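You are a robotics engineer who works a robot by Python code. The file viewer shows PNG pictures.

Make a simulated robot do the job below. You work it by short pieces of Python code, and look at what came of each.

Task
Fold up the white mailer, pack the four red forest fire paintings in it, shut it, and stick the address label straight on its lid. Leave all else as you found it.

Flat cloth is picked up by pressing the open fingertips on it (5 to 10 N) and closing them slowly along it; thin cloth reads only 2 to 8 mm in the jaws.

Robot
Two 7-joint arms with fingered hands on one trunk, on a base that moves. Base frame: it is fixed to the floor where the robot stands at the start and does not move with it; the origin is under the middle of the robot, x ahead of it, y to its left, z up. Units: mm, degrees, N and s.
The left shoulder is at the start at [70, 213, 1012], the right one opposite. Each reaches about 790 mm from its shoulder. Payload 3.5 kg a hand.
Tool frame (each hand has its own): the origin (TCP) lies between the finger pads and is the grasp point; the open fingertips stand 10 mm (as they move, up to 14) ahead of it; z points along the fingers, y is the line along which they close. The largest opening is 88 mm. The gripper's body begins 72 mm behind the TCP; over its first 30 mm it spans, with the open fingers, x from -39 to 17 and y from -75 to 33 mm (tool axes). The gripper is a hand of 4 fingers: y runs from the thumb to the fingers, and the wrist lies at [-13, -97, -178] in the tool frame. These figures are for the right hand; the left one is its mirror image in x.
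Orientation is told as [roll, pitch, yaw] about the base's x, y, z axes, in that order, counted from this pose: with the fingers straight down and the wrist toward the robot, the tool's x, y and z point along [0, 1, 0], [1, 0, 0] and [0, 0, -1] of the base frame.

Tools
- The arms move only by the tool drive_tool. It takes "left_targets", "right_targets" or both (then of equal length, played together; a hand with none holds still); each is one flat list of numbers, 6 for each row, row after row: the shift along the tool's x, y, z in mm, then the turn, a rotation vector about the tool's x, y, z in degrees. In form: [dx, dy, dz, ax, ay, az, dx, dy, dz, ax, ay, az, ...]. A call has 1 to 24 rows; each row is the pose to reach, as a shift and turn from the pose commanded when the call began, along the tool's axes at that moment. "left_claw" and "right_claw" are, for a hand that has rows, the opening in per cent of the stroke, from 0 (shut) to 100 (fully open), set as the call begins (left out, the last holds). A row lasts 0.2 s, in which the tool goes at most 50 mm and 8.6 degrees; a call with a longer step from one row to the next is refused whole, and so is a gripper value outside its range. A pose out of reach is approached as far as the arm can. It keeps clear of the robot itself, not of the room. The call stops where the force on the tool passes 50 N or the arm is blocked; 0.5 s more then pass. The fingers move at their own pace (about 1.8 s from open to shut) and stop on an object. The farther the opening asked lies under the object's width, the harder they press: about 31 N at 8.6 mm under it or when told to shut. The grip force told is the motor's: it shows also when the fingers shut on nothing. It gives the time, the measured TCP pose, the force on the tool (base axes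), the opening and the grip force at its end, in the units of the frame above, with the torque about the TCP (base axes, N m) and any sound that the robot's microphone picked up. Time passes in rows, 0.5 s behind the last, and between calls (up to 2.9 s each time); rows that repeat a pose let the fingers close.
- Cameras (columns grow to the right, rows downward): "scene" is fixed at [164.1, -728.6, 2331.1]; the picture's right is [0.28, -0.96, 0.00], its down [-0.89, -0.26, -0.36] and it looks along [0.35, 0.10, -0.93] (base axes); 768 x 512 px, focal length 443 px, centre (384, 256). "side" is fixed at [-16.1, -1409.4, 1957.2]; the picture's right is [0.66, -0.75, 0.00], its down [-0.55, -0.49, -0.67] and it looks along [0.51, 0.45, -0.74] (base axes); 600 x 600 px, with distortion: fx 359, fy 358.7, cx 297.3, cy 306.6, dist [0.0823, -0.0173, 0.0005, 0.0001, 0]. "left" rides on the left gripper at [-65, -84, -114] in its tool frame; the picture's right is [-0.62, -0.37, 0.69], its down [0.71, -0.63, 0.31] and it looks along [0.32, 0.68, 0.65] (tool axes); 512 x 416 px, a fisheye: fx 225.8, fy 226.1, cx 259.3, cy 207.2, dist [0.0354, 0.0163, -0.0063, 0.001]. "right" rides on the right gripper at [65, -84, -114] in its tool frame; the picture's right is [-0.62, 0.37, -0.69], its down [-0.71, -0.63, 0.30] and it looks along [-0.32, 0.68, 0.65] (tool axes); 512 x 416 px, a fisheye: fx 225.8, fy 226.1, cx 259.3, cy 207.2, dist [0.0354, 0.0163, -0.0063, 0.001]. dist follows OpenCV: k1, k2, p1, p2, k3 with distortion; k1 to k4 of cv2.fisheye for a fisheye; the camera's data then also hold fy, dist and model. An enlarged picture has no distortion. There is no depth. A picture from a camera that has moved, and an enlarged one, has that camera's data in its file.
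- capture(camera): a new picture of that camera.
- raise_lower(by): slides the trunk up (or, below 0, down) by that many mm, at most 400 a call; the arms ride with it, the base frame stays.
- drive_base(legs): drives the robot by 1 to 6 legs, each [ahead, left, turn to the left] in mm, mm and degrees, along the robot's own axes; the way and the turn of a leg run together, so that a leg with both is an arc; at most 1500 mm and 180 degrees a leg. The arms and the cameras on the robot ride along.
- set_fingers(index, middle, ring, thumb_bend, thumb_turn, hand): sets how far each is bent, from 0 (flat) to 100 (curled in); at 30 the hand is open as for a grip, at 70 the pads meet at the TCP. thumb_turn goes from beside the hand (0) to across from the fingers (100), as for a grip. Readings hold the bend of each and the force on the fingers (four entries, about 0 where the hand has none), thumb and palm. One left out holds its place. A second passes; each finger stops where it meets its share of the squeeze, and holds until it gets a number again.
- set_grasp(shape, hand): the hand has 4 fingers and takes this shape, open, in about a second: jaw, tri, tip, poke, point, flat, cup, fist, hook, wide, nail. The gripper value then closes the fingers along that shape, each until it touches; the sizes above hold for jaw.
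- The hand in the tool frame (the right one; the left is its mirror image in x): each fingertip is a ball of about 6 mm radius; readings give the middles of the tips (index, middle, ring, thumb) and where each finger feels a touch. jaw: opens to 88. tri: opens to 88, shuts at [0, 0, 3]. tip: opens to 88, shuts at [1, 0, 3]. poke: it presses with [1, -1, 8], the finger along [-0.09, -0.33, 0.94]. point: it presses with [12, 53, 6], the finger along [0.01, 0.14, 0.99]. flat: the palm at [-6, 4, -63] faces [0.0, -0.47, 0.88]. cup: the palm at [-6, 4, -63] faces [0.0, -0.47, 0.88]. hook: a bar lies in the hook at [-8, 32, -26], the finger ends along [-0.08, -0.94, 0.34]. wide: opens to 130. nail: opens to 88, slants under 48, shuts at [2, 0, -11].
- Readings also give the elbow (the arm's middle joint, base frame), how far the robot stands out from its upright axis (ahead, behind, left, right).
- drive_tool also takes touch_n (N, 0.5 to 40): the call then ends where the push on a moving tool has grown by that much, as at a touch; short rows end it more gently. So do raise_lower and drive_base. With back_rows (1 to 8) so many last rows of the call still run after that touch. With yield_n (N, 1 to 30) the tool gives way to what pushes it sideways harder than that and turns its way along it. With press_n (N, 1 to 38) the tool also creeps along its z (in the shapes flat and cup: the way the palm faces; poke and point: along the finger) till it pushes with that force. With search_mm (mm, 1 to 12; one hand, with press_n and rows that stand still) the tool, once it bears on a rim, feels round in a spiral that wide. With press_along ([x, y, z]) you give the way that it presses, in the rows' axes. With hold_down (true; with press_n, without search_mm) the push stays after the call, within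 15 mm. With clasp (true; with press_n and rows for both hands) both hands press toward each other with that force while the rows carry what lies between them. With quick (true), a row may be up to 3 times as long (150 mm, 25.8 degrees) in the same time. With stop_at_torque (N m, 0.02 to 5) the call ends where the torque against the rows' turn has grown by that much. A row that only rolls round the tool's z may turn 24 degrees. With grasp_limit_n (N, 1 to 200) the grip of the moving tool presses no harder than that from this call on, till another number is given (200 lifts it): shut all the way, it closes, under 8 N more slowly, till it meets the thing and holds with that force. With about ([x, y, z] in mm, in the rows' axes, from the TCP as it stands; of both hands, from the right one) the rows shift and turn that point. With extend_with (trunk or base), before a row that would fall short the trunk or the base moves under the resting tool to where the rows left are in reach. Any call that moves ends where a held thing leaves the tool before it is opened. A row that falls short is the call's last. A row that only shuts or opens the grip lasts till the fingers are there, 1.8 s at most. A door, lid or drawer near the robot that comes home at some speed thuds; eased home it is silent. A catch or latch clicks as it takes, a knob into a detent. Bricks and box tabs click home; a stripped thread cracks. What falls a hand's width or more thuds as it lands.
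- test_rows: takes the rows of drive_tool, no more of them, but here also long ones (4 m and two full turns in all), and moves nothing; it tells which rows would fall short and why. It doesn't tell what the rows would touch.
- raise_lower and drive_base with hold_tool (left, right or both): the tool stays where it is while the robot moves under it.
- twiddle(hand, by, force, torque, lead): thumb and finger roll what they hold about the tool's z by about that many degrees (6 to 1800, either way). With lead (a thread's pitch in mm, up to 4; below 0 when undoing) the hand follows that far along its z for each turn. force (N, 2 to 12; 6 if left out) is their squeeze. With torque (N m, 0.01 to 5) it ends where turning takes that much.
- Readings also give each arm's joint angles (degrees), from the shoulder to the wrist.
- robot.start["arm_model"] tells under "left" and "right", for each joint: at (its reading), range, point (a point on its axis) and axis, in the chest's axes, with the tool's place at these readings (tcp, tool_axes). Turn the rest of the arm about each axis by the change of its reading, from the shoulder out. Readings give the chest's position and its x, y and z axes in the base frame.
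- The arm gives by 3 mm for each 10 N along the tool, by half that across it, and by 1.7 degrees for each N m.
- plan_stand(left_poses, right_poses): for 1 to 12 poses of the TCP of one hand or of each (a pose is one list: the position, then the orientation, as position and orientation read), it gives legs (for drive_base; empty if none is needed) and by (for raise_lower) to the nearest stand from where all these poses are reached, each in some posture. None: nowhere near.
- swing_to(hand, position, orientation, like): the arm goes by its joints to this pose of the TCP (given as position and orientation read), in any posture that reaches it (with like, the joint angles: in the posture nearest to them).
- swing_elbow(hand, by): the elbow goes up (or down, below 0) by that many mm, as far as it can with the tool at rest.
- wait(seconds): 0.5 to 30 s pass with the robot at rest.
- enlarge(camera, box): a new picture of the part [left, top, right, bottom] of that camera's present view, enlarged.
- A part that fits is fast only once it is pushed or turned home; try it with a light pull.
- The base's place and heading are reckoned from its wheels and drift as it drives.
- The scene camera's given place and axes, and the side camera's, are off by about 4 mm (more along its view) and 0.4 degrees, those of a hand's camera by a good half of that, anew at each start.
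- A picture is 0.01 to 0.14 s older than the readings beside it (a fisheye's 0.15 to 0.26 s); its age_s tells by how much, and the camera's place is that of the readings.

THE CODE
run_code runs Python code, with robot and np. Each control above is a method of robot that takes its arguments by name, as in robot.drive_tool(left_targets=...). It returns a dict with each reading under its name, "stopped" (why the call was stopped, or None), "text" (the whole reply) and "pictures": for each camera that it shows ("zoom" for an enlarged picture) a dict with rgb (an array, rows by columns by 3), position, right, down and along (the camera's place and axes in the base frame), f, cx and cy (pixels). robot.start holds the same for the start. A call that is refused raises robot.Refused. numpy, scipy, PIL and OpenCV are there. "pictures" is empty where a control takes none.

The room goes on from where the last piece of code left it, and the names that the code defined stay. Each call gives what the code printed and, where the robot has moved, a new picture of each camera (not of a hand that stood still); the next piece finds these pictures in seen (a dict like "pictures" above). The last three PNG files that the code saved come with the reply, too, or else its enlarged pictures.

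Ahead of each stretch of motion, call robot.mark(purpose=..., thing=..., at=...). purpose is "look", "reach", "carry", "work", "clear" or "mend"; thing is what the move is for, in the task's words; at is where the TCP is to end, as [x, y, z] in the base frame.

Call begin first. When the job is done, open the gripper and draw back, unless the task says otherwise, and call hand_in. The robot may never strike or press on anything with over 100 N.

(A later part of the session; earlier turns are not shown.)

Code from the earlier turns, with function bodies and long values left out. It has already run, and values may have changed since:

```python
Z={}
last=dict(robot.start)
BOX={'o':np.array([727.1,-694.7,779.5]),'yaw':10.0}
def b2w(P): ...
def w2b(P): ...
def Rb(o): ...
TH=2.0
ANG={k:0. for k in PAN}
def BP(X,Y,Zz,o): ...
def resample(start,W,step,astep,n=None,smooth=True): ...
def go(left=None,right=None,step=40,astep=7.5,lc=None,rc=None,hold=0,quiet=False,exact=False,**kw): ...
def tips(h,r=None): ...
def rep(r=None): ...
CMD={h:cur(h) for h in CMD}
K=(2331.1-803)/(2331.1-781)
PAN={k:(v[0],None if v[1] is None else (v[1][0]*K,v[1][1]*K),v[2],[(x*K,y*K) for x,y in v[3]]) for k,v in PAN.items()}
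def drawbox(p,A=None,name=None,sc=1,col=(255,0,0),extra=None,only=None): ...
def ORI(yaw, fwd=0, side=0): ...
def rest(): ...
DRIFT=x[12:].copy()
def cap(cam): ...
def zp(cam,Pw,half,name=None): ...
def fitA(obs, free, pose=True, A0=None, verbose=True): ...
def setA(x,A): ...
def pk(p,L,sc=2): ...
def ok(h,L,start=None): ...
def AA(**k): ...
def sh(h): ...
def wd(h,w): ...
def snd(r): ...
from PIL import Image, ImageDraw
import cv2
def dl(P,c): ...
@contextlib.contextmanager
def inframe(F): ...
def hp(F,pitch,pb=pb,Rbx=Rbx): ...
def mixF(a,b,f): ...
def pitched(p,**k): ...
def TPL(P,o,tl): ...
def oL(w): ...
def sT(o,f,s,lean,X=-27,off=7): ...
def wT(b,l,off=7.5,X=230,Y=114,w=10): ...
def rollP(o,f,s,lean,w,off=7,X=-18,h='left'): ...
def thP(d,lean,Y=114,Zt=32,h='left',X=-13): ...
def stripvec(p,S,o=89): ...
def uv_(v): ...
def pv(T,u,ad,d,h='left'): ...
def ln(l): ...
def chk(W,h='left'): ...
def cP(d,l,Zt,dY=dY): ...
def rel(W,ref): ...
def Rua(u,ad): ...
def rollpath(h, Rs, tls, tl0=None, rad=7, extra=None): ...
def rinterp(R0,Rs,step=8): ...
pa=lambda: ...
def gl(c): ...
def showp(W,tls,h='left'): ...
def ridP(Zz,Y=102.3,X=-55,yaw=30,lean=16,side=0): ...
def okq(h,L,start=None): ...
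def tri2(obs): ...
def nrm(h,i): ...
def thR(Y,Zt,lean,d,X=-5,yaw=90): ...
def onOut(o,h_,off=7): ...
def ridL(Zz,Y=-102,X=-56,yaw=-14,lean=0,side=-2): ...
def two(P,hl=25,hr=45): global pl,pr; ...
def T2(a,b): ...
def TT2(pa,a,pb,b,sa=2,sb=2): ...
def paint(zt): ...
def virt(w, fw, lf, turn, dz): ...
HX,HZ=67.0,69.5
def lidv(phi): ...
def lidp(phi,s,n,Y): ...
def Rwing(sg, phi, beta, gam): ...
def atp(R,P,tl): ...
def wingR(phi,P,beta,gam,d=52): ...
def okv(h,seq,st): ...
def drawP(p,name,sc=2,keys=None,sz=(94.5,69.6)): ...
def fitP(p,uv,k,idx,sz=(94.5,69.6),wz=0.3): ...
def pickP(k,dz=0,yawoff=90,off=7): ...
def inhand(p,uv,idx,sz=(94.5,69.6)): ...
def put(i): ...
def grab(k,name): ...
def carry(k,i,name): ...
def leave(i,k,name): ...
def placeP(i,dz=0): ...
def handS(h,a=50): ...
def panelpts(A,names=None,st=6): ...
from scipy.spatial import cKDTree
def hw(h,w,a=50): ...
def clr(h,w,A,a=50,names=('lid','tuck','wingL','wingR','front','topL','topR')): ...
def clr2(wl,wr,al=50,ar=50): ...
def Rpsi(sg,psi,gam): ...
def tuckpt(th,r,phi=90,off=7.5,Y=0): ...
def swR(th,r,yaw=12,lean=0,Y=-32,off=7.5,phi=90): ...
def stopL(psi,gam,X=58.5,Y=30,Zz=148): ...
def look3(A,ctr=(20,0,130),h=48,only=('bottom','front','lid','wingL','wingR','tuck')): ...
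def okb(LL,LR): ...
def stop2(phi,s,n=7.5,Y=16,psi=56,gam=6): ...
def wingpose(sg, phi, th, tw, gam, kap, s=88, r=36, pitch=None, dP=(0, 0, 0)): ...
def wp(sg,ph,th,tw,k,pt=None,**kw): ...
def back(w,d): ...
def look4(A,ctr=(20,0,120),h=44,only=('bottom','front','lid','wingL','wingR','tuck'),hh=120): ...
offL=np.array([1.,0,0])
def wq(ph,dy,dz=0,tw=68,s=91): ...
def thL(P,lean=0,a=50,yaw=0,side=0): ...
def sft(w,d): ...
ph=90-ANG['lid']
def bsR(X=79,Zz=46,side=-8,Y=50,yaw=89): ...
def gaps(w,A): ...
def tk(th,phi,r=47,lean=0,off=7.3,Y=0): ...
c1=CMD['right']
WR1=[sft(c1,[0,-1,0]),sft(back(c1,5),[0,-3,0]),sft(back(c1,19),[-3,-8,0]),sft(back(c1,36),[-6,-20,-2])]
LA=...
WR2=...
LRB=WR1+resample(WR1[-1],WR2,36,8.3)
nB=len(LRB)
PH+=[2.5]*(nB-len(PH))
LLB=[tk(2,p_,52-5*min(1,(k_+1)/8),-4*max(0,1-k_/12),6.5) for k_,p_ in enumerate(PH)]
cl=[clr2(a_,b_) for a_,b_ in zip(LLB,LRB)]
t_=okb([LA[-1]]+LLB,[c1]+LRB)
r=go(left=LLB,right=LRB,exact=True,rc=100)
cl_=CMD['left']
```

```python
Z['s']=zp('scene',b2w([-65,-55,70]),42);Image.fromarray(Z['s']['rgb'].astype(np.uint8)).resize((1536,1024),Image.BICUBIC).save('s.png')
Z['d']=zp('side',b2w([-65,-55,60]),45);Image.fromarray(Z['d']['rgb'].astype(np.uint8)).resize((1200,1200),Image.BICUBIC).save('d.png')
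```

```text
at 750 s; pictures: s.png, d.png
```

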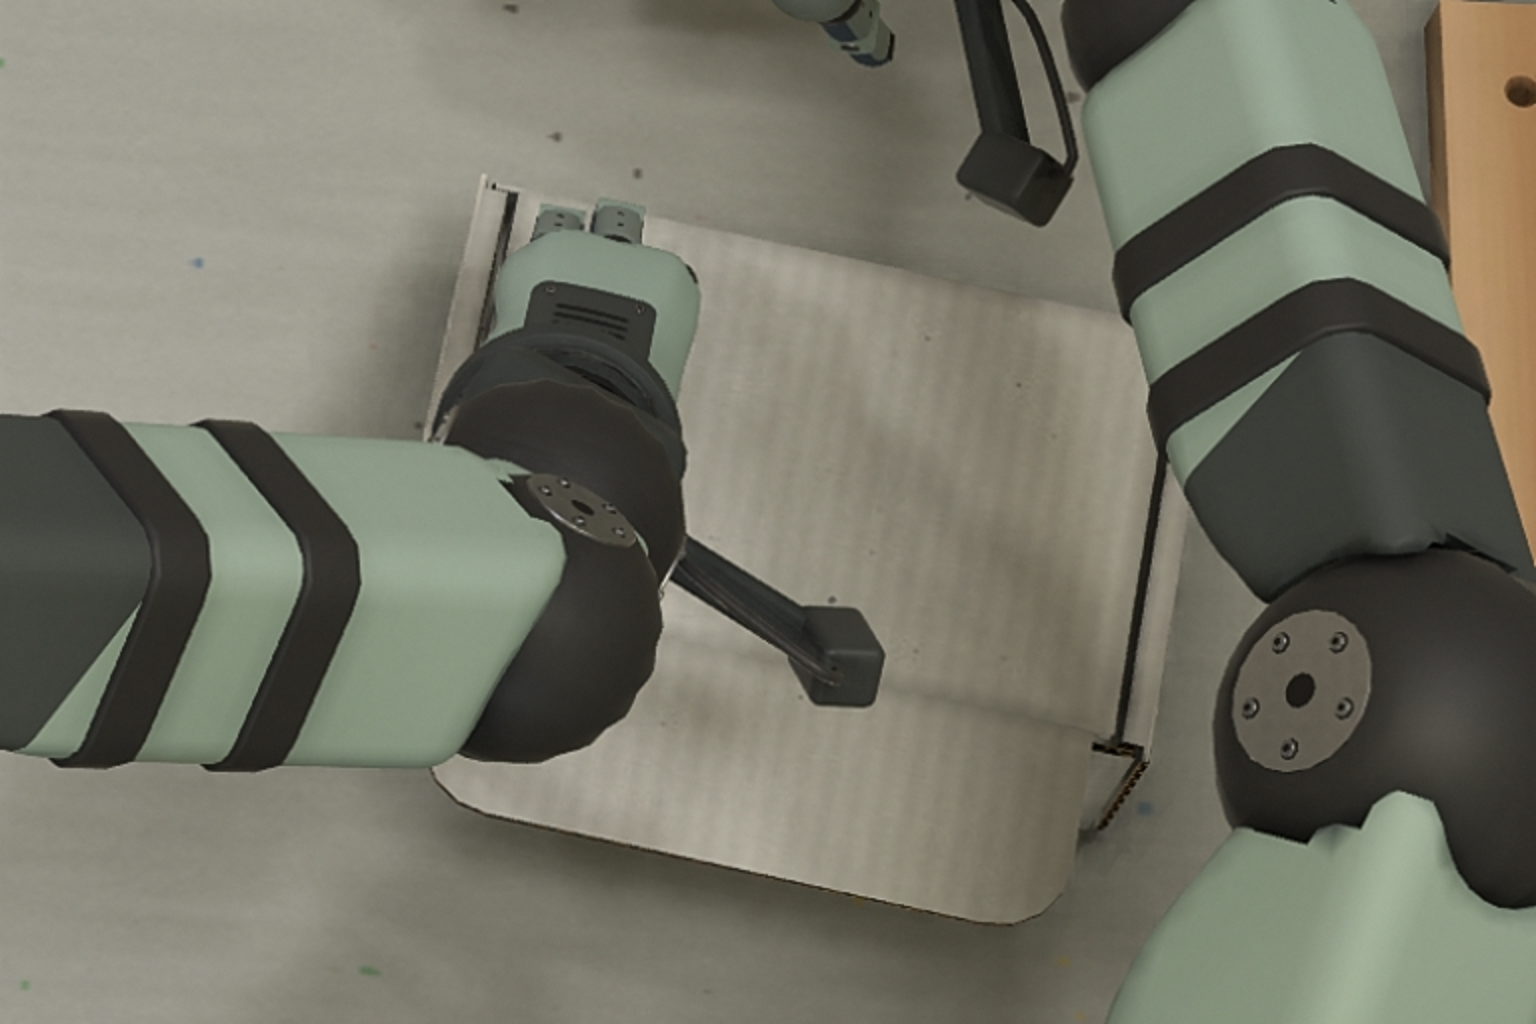

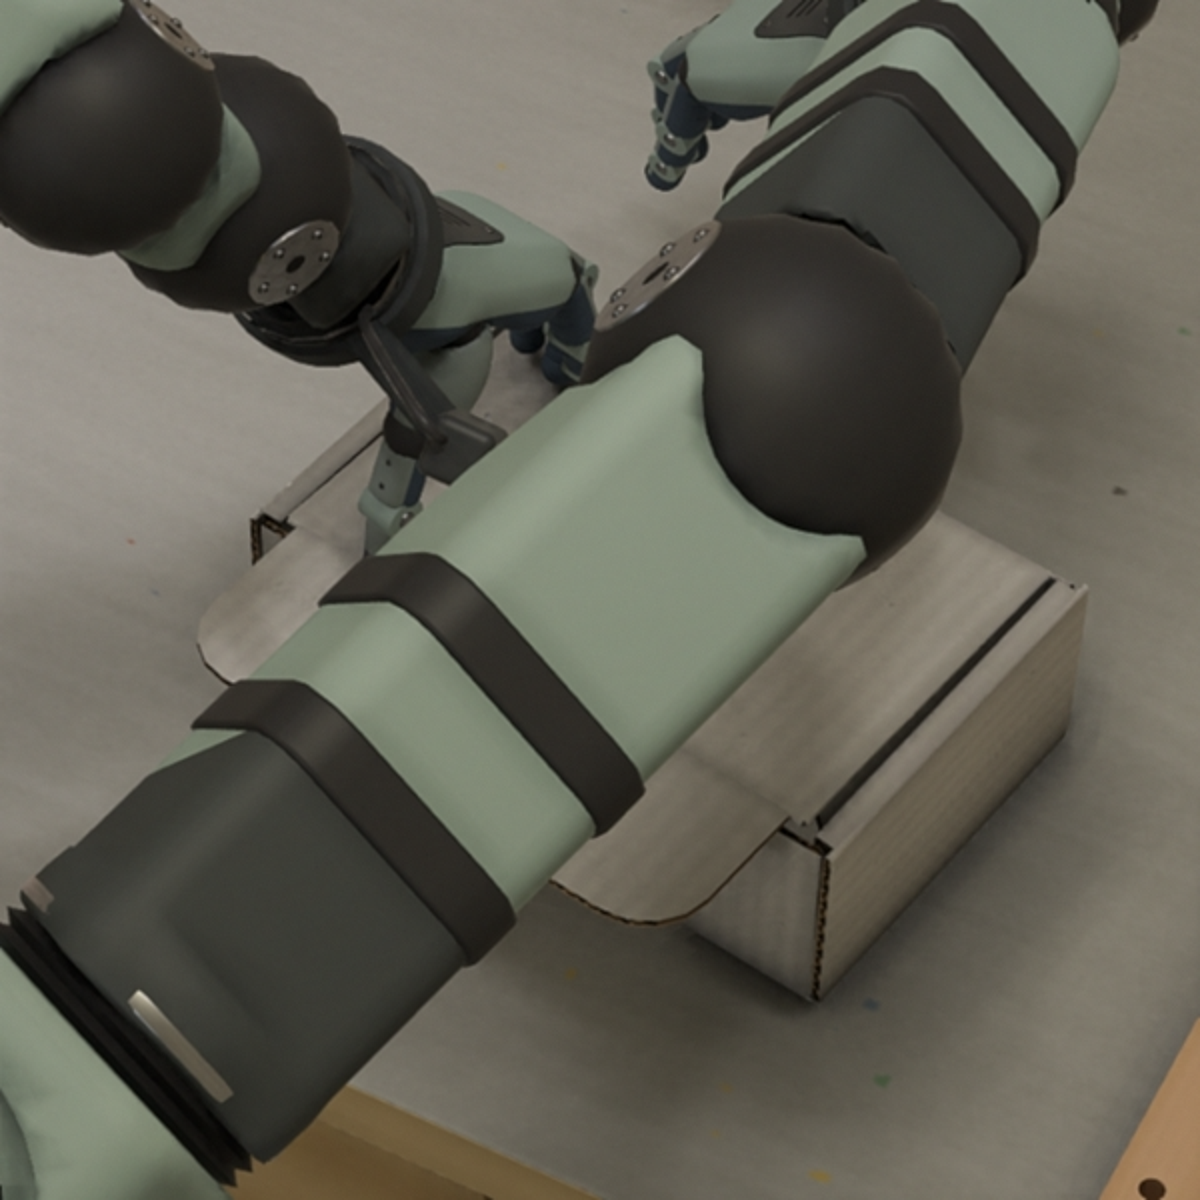

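```python
print('K',K,'TH',TH,'HX',HX,'HZ',HZ,'offL',offL)
for k,v in PAN.items(): print(k,v[0],np.round(np.array(v[3]),1).tolist())
print(DRIFT)
```

```text
K 0.985807367266628 TH 2.0 HX 67.0 HZ 69.5 offL [1. 0. 0.]
bottom None [[-67.0, -107.5], [67.0, -107.5], [67.0, 107.5], [-67.0, 107.5]]
front bottom [[-67.0, -105.0], [-135.5, -105.0], [-135.5, -10.8], [-125.2, 0.0], [-135.5, 10.8], [-135.5, 105.0], [-67.0, 105.0]]
back bottom [[67.0, -105.0], [135.5, -105.0], [135.5, 105.0], [67.0, 105.0]]
lid back [[135.5, -97.6], [265.7, -97.6], [265.7, 97.6], [135.5, 97.6]]
tuck lid [[265.7, -92.7], [311.5, -92.7], [323.3, -87.7], [328.8, -74.9], [328.8, 74.9], [323.3, 87.7], [311.5, 92.7], [265.7, 92.7]]
feL front [[-70.0, 105.0], [-70.0, 163.6], [-72.9, 167.6], [-117.3, 167.6], [-131.1, 142.0], [-133.1, 105.0]]
beL back [[70.0, 105.0], [70.0, 163.6], [72.9, 167.6], [117.3, 167.6], [131.1, 142.0], [133.1, 105.0]]
wingL lid [[139.0, 97.6], [142.0, 110.4], [150.8, 125.2], [167.6, 141.0], [193.2, 157.2], [238.1, 157.2], [258.8, 97.6]]
outL bottom [[-67.5, 107.5], [-67.5, 177.9], [67.5, 177.9], [67.5, 107.5]]
topL outL [[-64.1, 177.9], [-64.1, 183.9], [64.1, 183.9], [64.1, 177.9]]
inL topL [[-64.1, 183.9], [-61.1, 251.4], [-47.3, 251.4], [-45.3, 254.8], [-24.6, 254.8], [-22.7, 251.4], [22.7, 251.4], [24.6, 254.8], [45.3, 254.8], [47.3, 251.4], [61.1, 251.4], [64.1, 183.9]]
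feR front [[-70.0, -105.0], [-70.0, -163.6], [-72.9, -167.6], [-117.3, -167.6], [-131.1, -142.0], [-133.1, -105.0]]
beR back [[70.0, -105.0], [70.0, -163.6], [72.9, -167.6], [117.3, -167.6], [131.1, -142.0], [133.1, -105.0]]
wingR lid [[139.0, -97.6], [142.0, -110.4], [150.8, -125.2], [167.6, -141.0], [193.2, -157.2], [238.1, -157.2], [258.8, -97.6]]
outR bottom [[-67.5, -107.5], [-67.5, -177.9], [67.5, -177.9], [67.5, -107.5]]
topR outR [[-64.1, -177.9], [-64.1, -183.9], [64.1, -183.9], [64.1, -177.9]]
inR topR [[-64.1, -183.9], [-61.1, -251.4], [-47.3, -251.4], [-45.3, -254.8], [-24.6, -254.8], [-22.7, -251.4], [22.7, -251.4], [24.6, -254.8], [45.3, -254.8], [47.3, -251.4], [61.1, -251.4], [64.1, -183.9]]
[-4.9 12.8  0.7]
at 750 s; pictures: none, as the robot has not moved
```

```python
oldBOX=dict(o=BOX['o'].copy(),yaw=BOX['yaw'])
BOX['o'][:2]=[757,-816]
A=AA()
Z['s']=zp('scene',b2w((0,0,40)),40);drawbox(Z['s'],A,'s.png',2,only=('bottom','front','lid','tuck','topL','topR'))
Z['l']=cap('left');drawbox(Z['l'],A,'l.png',2,only=('front','lid','tuck','topL','topR'))
Z['r']=cap('right');drawbox(Z['r'],A,'r.png',2,only=('back','lid','tuck','topL','topR'))
```

```text
at 750 s; pictures: s.png, l.png, r.png
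```

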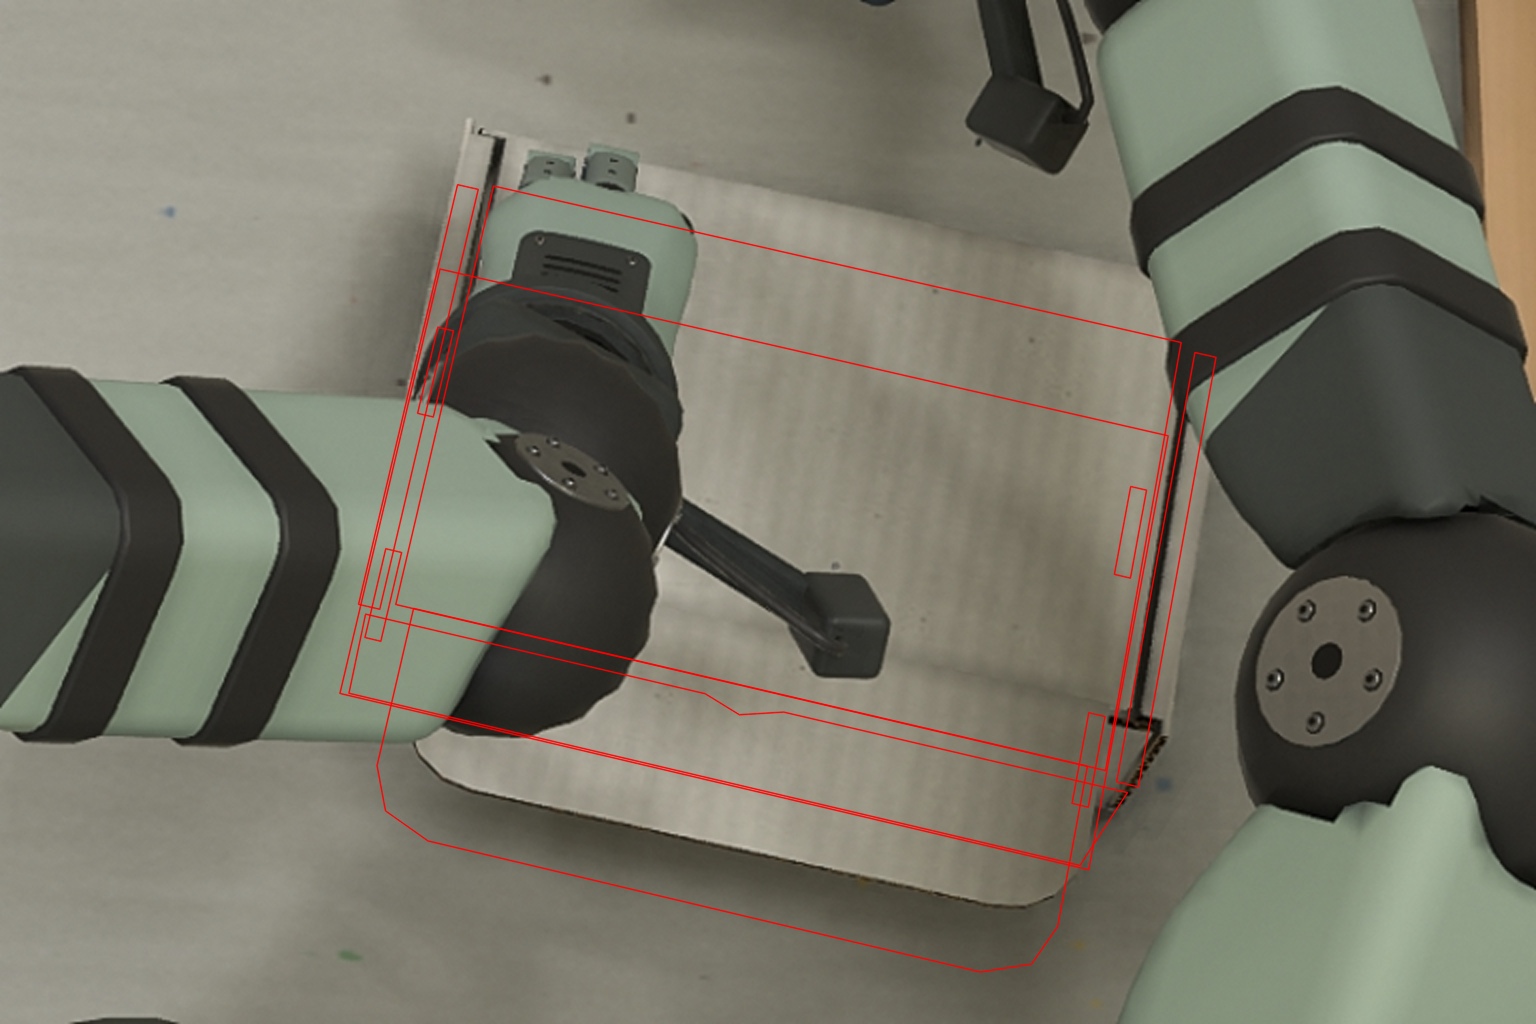

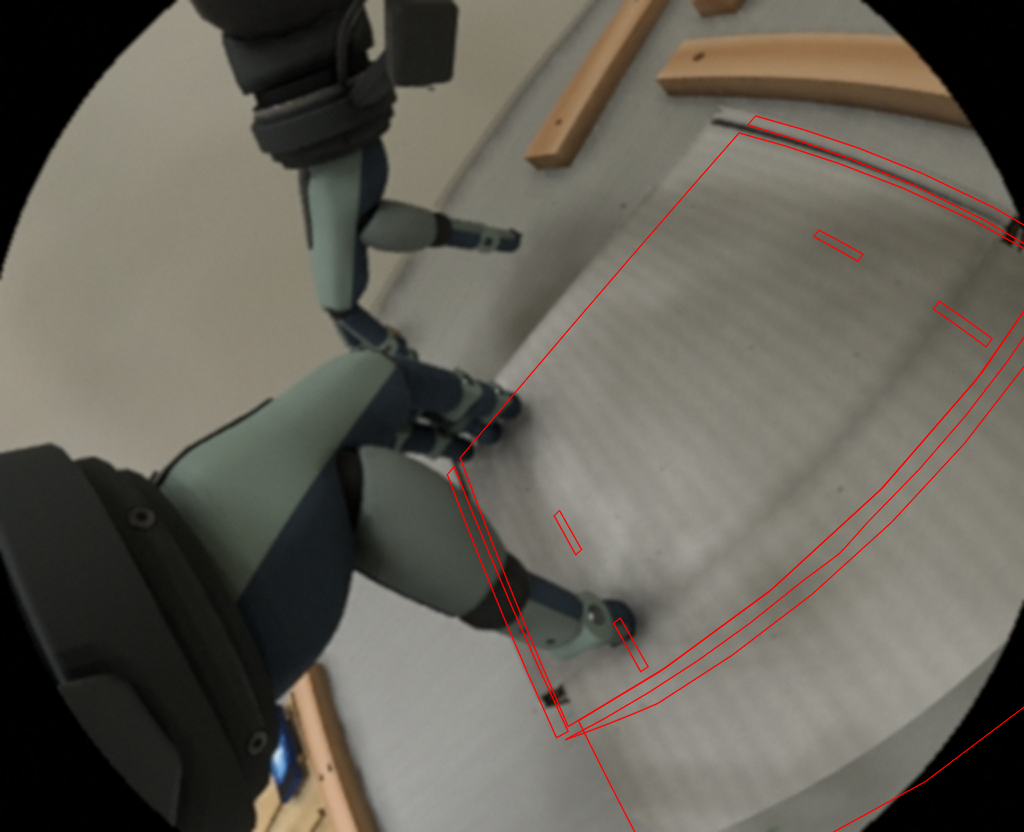

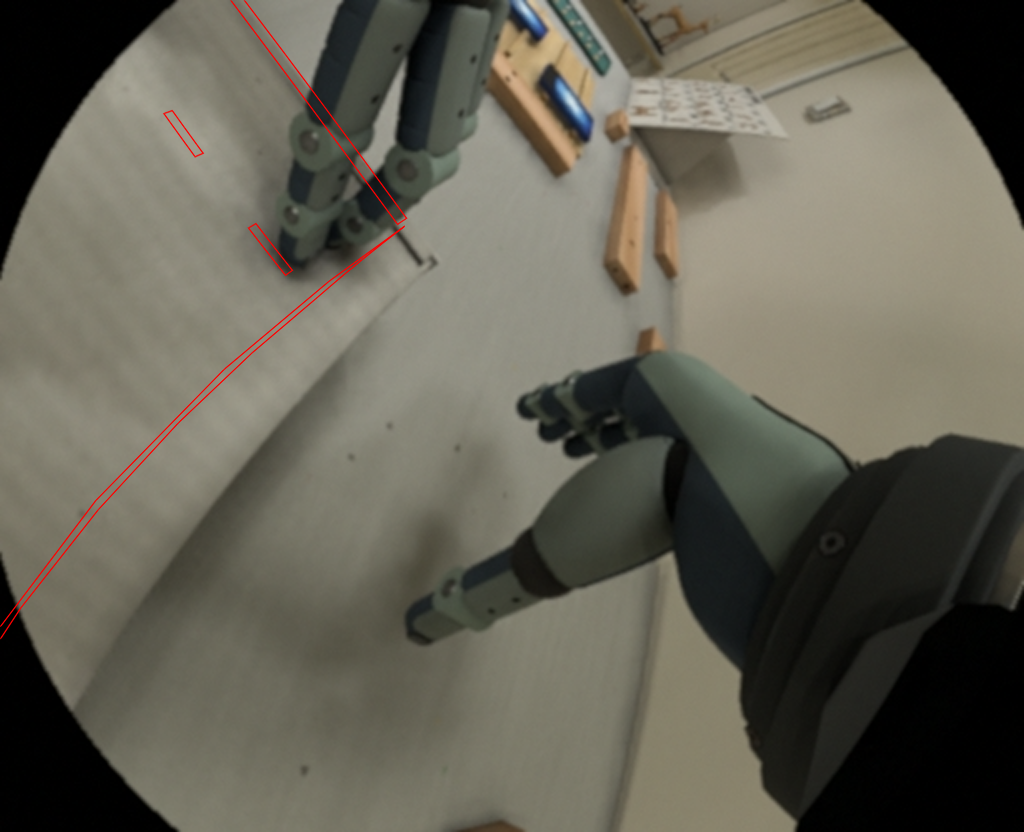

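```python
obs=pk(Z['s'],[(469,119,'outL',(67.5,177.9)),(1163,721,'outR',(-67.5,-177.9)),(1020,906,'tuck',(328.8,-74.9)),(470,792,'tuck',(328.8,74.9)),(1111,716,'lid',(265.7,-97.6))])
obs+=pk(Z['l'],[(541,694,'outL',(-67.5,177.9)),(720,106,'outR',(67.5,-177.9))])
obs+=pk(Z['r'],[(438,262,'outL',(67.5,177.9))])
x,A=fitA(obs,['lid','tuck'])
setA(x,A)
drawbox(Z['s'],A,'s.png',2,only=('bottom','front','lid','tuck','topL','topR'))
drawbox(Z['l'],A,'l.png',2,only=('front','lid','tuck','topL','topR'))
drawbox(Z['r'],A,'r.png',2,only=('back','lid','tuck','topL','topR'))
rest();rep();print(tips('left'),tips('right'))
```

```text
pose [ 776.9 -817.8    3.5] angles {'lid': 97.6, 'tuck': -17.9} 
res [ 2.3  0.4 -0.  -0.1 -2.5 -0.6 -2.2 -0.4  2.2  0.5  3.1  1.5 -4.8 -0.7  0.   0.2]
t 747.9 stopped: None ["left joints allow a turn about the tool's z of: [160.0, 0.0]", "right joints allow a turn about the tool's z of: [110.0, -20.0]"]
  left [-16.6  61.5  83.9] [ 0.   0.3 -1.6] F [-0.7  0.4  0.9] w 78.2 ff [0.0, 0.1, 0.0, 0.0, 1.4, 0.0] q [135 -14  55  95  50  -4  16] dcmd [0. 0. 0.]
  right [136.2  55.1  72.2] [-7.8  0.4 85.6] F [ 0.1 -0.3 -0.2] w 85.0 ff [0.1, 0.0, 0.1, 0.0, 0.0, 0.0] q [112  14  38  55   7 -51 -93] dcmd [0. 0. 0.]
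[[ 31.8  55.4  80.5]
 [ 32.9  69.2  80. ]
 [ 33.5  83.5  83.8]
 [-63.   62.7  83.7]] [[135.1 103.3  67.6]
 [150.6 103.8  68.9]
 [162.6 102.5  74.4]
 [132.2   5.4  71. ]]
at 750 s; pictures: s.png, l.png, r.png
```

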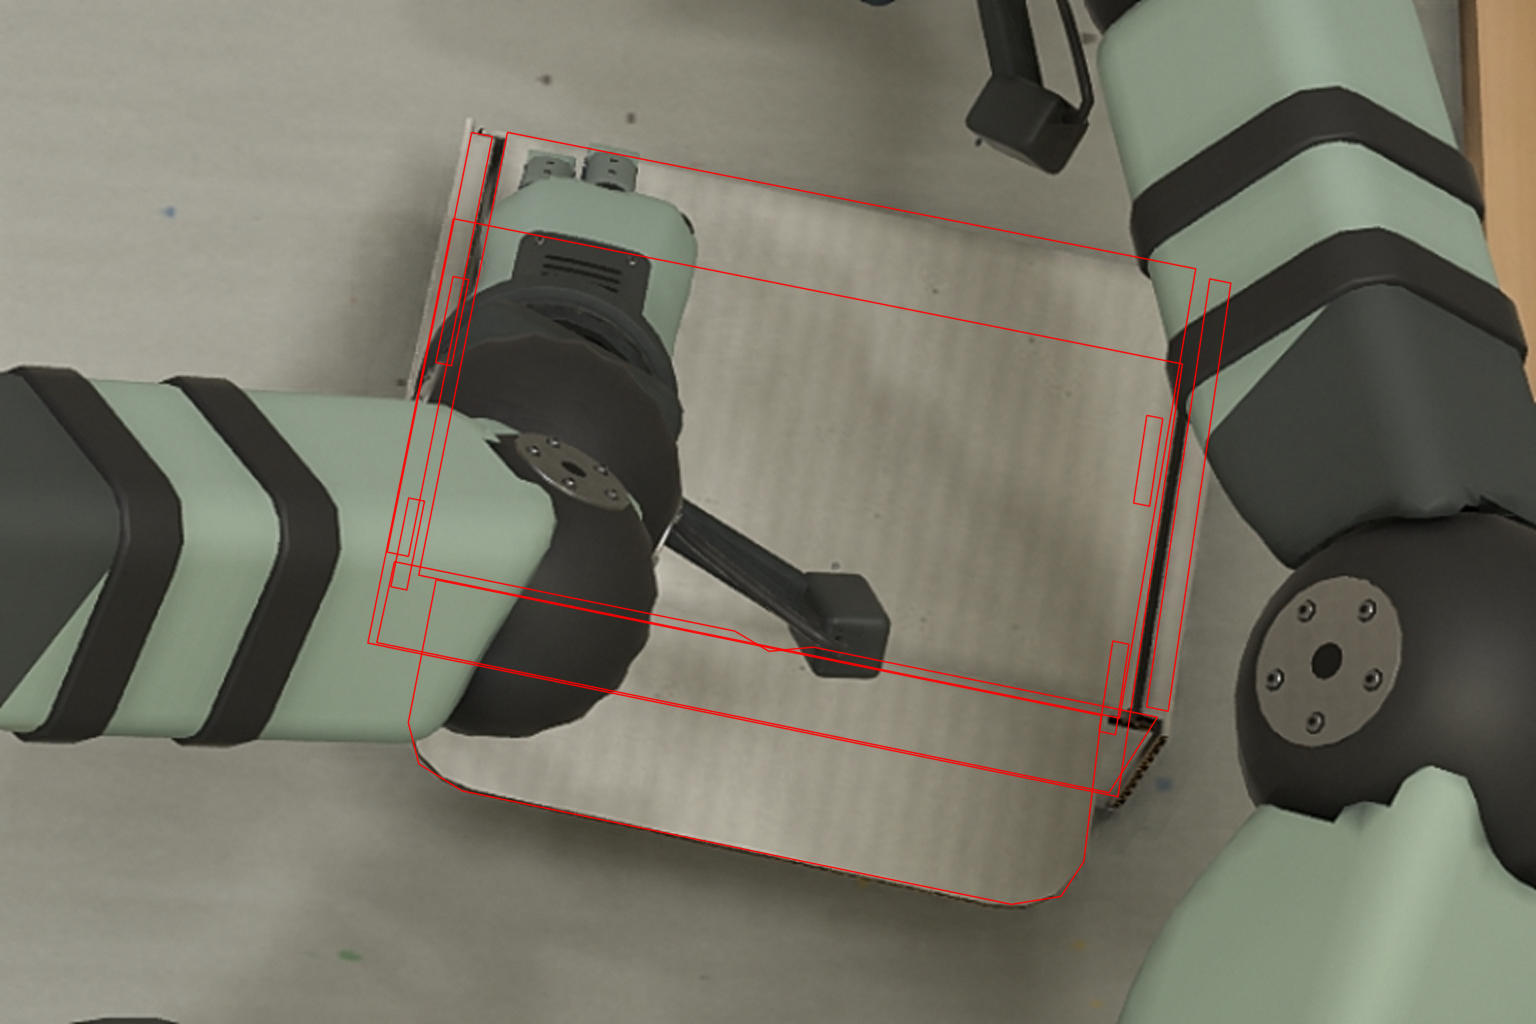

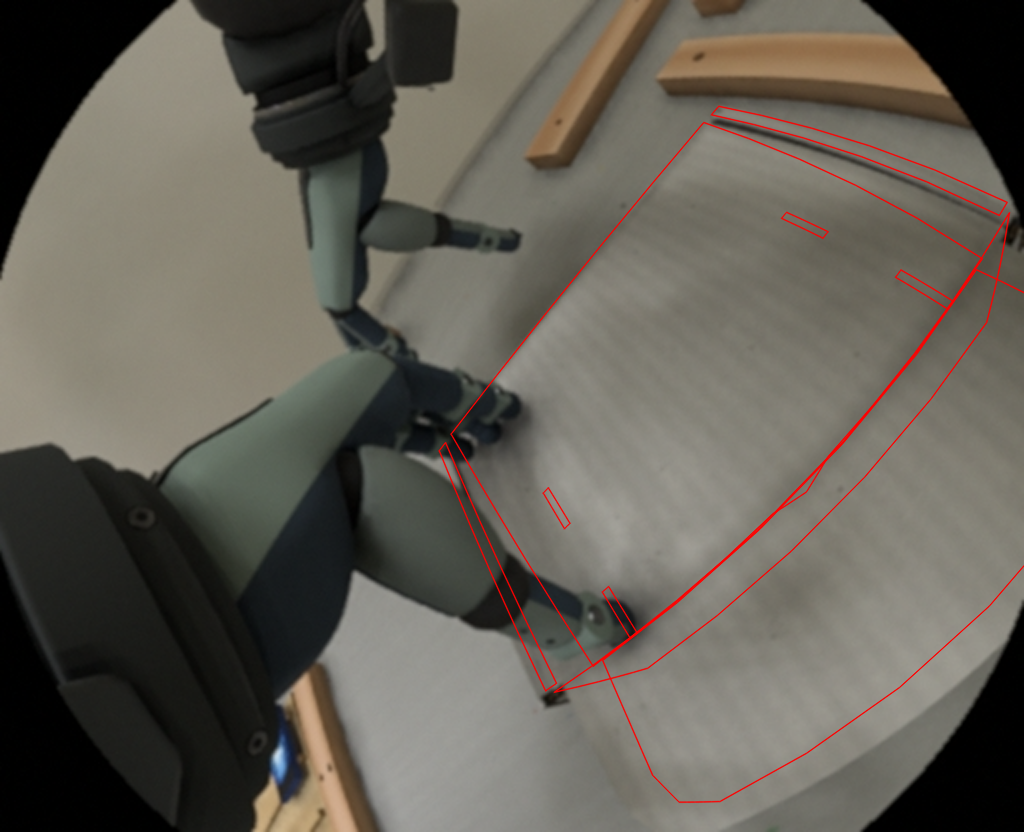

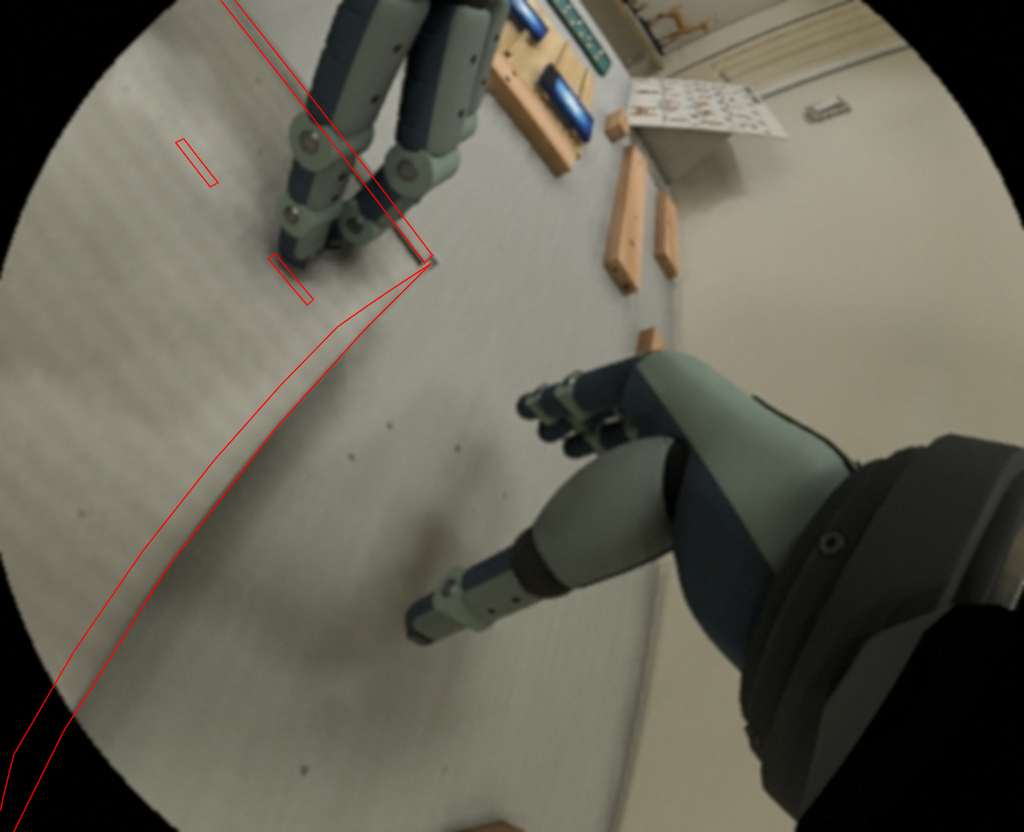

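```python
ANG.update(lid=87.5,tuck=3)
oS=pk(Z['s'],[(469,119,'outL',(67.5,177.9)),(1163,721,'outR',(-67.5,-177.9)),(1111,716,'lid',(265.7,-97.6))])
oH=pk(Z['l'],[(541,694,'outL',(-67.5,177.9)),(720,106,'outR',(67.5,-177.9))])+pk(Z['r'],[(438,262,'outL',(67.5,177.9))])
xs,_=fitA(oS,[]);xh,_=fitA(oH,[])
setA(xh,AA())
ims=[]
for k,(u,v) in (('l',(556,697)),('l',(720,115)),('l',(990,232)),('r',(428,258))):
    im=drawbox(Z[k],AA(),None,8,only=('front','back','lid','topL','topR','tuck'));raw=cv2.resize(Z[k]['rgb'].astype(np.uint8),None,fx=8,fy=8,interpolation=cv2.INTER_CUBIC)
    U,V=u*4,v*4;U=min(U,4096-192)
    ims.append(np.vstack([raw[V-192:V+192,U-192:U+192],im[V-192:V+192,U-192:U+192]]))
Image.fromarray(np.hstack(ims)).save('c.png')
drawbox(Z['l'],AA(),'l.png',2,only=('front','lid','tuck','topL','topR'))
drawbox(Z['s'],AA(),'s.png',2,only=('bottom','front','lid','tuck','topL','topR'))
```

```text
pose [ 775.1 -814.9    2.8] angles {} 
res [ 0.1  0.3 -4.2  1.8  2.4 -3.8]
pose [ 774.7 -816.5    1.8] angles {} 
res [ 0.3  2.  -0.2 -0.3  0.4  1.4]
at 750 s; pictures: c.png, l.png, s.png
```

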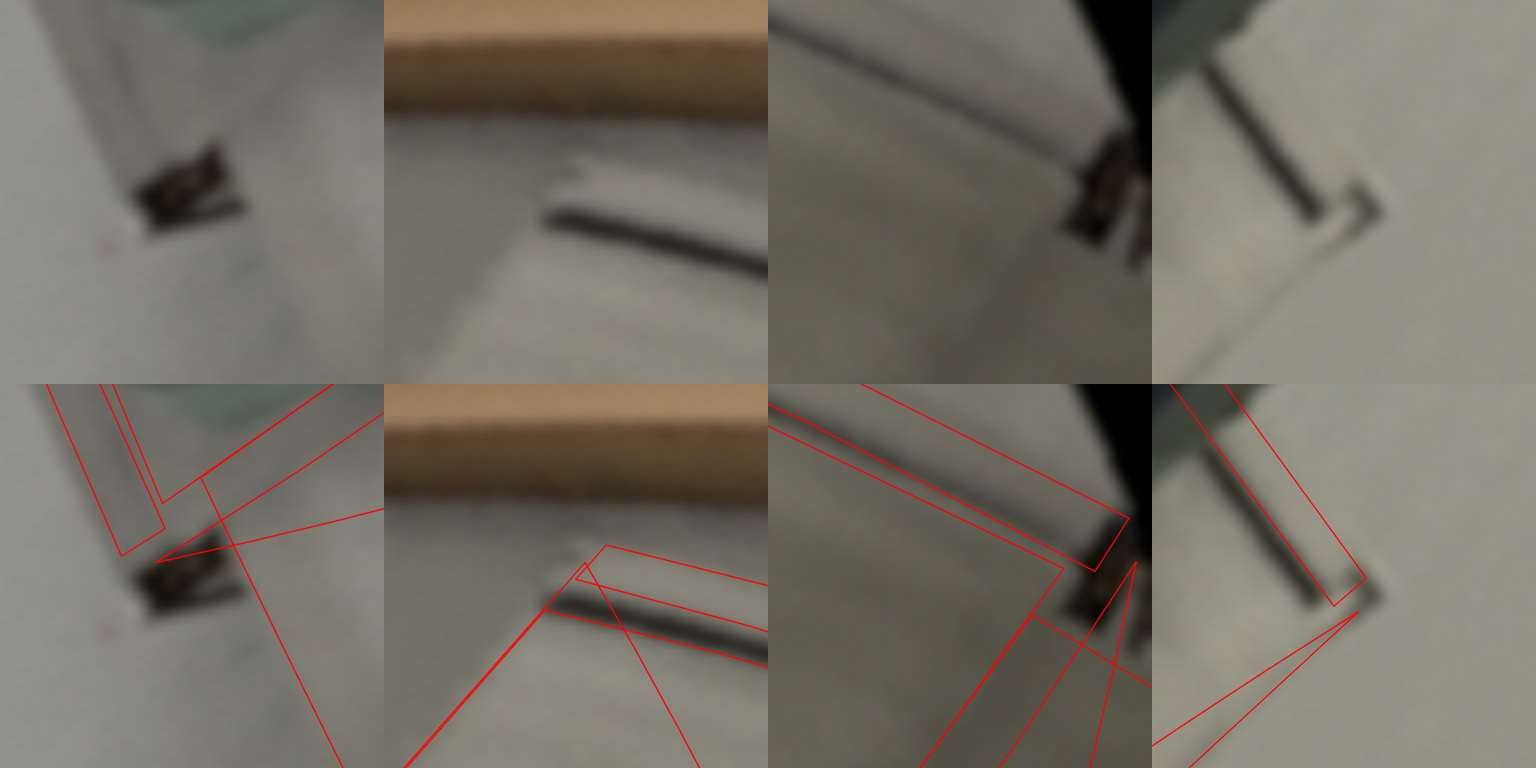

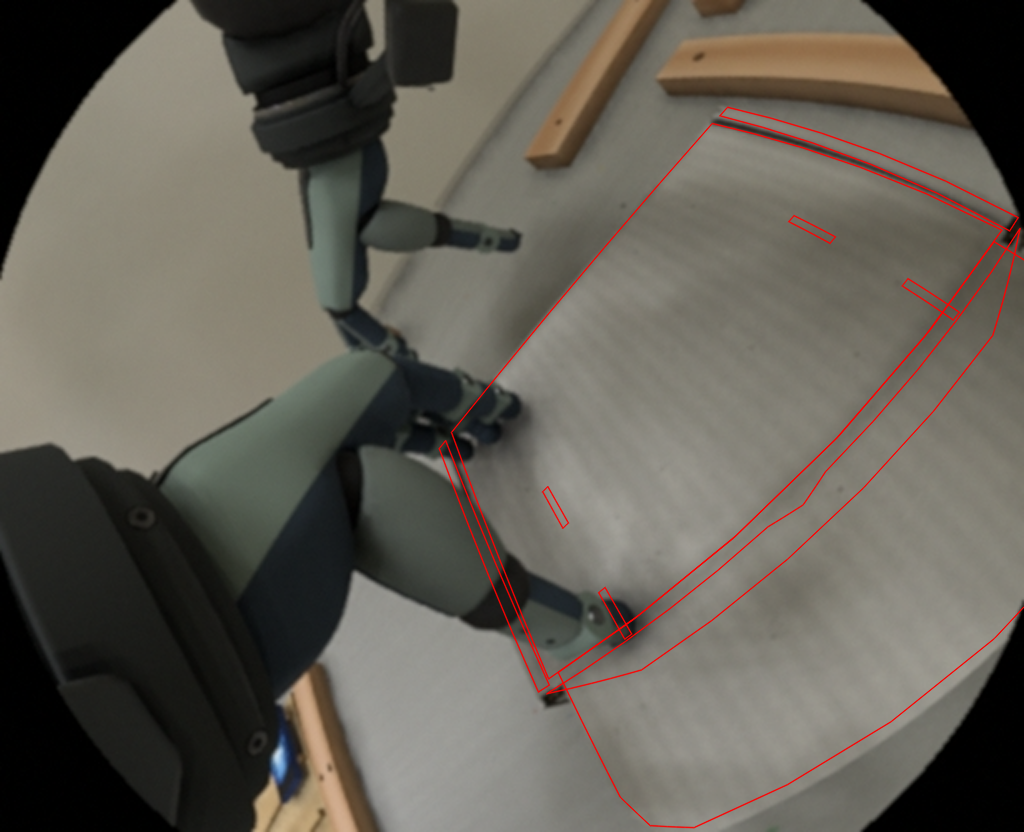

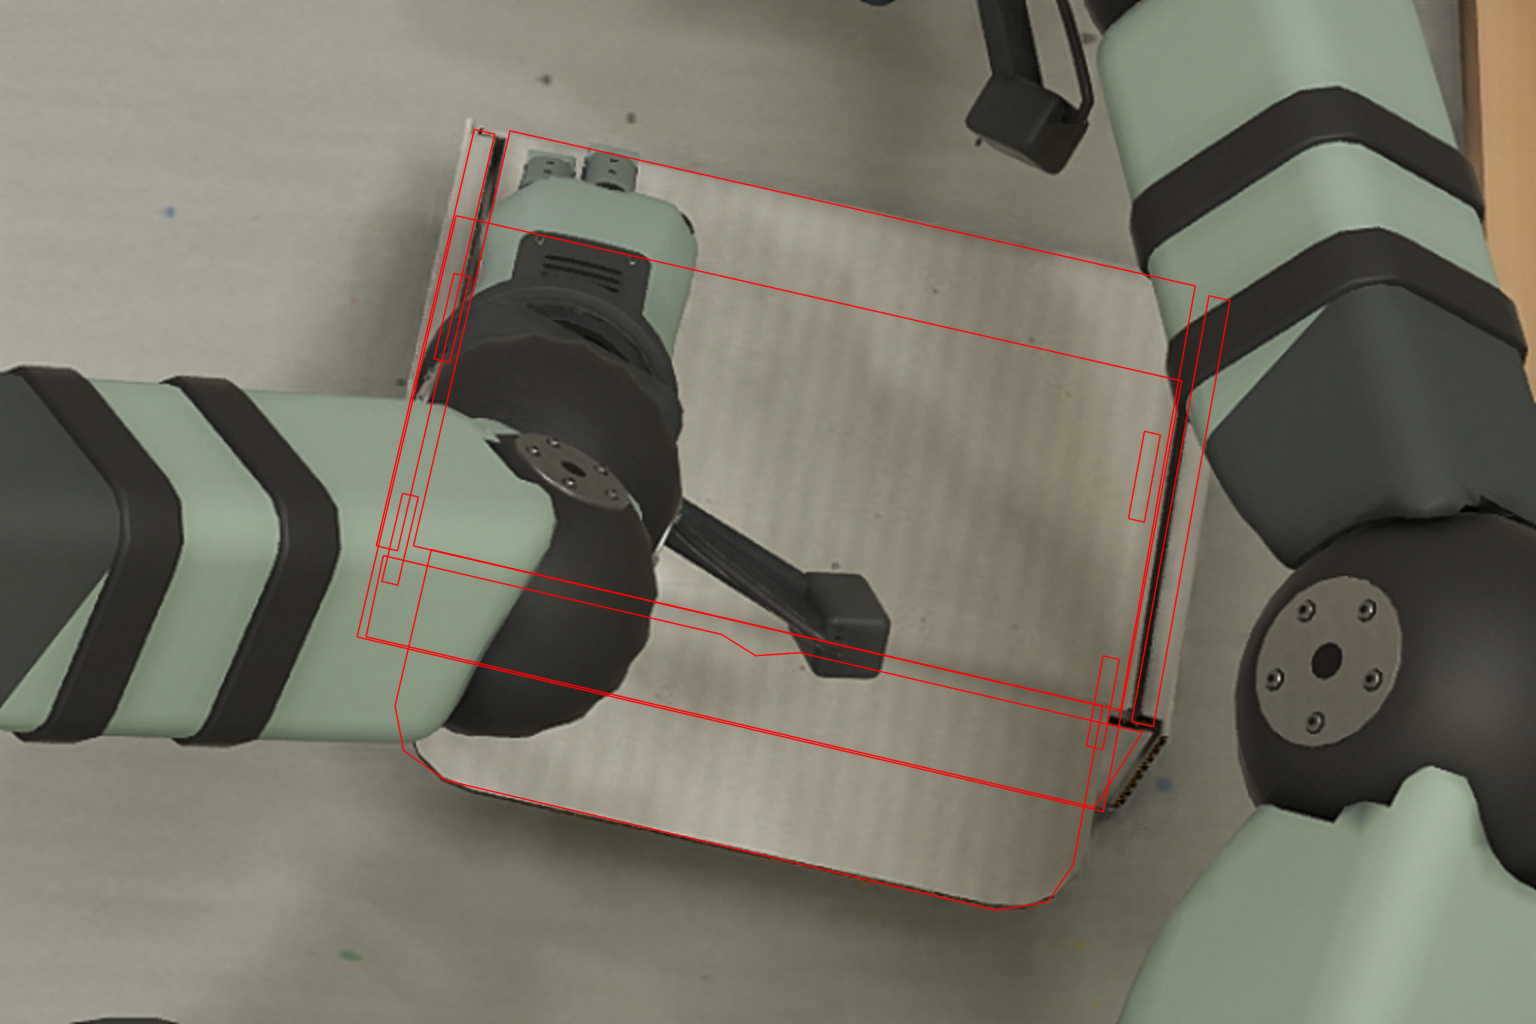

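```python
setA([774.0,-817.3,2.0],AA());rest()
tl=tips('left');print(tl, tips('right'))
T0=tl[3]+offL
phi0=3.0
u,nn=lidv(phi0);d=T0-[HX,T0[1],HZ];s0=d@u;n0=d@nn;print('s0,n0',s0,n0)
R_l=CMD['left'][1]
tloc=R_l.T@(b2w(tl[3])-CMD['left'][0]);print('thumb in tool',tloc)
LL=[]
for ph in (7,12,18,24,30,36,41):
    LL.append(atp(R_l,lidp(ph,s0+6.3*np.radians(ph-phi0),n0,T0[1])-offL,tloc))
LL.append(thL(lidp(42,150,-9,40)));LL.append(thL(lidp(41,170,-9,15)));LL.append(thL(lidp(40,180,-8,0)))
wB=bsR(75.5,46,-8,50,87)
LR=resample(CMD['right'],[sft(wB,[22,8,8]),sft(wB,[8,0,0])],40,7.5,len(LL)-2)+[sft(wB,[3,0,0]),wB]
print(okb(LL,LR))
for a,b,ph in zip(LL,LR,(7,12,18,24,30,35,35,35,35,35)):
    print(w2b(a[0]),w2b(b[0]),clr('left',a,AA(lid=90-ph)),clr('right',b,AA(lid=90-ph),names=('lid','back','topL','topR')),clr2(a,b),wd('left',a),wd('right',b))
print(w2b(wB[0]+np.array(last['right_fingertips'])@wB[1].T))
```

```text
[[ 33.2  55.6  80.5]
 [ 34.1  69.4  80. ]
 [ 34.2  83.7  83.8]
 [-61.7  60.5  83.7]] [[135.3 106.1  67.6]
 [150.8 107.   68.9]
 [162.8 106.   74.4]
 [134.8   8.2  71. ]]
s0,n0 128.22430929863464 -7.466313337605412
thumb in tool [ -0.1 -46.4   0.5]
["left hand would fall short: row 10 (row 10: the arm would meet the robot's body; short by 8.0 mm and 0.0 degrees; the last pose is in reach with the trunk moved by 100.0 mm; with extend_with the robot looks for a place from which the rows are in reach)"]
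[-14.4  60.5  92.8] [131.5  50.   69.8] {'lid': (-2, 39), 'tuck': (-2, 39), 'front': (14, 39)} {} 60 429 545
[-12.4  60.5 103.9] [125.5  42.1  67.3] {'lid': (-2, 39), 'tuck': (-2, 39)} {} 50 432 538
[ -8.8  60.5 117. ] [119.4  34.1  64.9] {'lid': (-2, 39), 'tuck': (-2, 39)} {} 40 436 531
[ -3.8  60.5 129.7] [113.3  26.2  62.5] {'lid': (-2, 39), 'tuck': (-2, 39)} {} 33 441 525
[  2.5  60.5 141.8] [107.2  18.3  60. ] {'lid': (-2, 39), 'tuck': (-2, 39)} {} 26 448 518
[ 10.1  60.5 153.3] [101.1  10.3  57.6] {'lid': (0, 39), 'tuck': (0, 39)} {} 26 456 512
[ 17.4  60.5 162.2] [93.5  4.9 53.6] {'lid': (11, 39), 'tuck': (11, 39)} {'lid': (13, 41), 'back': (13, 41)} 32 464 504
[ 10.6  40.  178.1] [85.5  0.3 49. ] {} {'lid': (5, 42), 'back': (5, 42), 'z': 40} 38 472 496
[ -6.4  15.  189.3] [80.5  0.3 49. ] {} {'lid': (0, 3), 'back': (0, 3), 'z': 40} 26 478 491
[-16.7  -0.  192.8] [77.5  0.3 49. ] {} {'lid': (-3, 3), 'back': (-3, 3), 'z': 40} 18 481 488
[[ 75.2  48.5  44.8]
 [ 90.7  49.4  46.1]
 [102.7  48.4  51.7]
 [ 74.7 -49.4  47.4]]
at 750 s; pictures: scene, left, side
```

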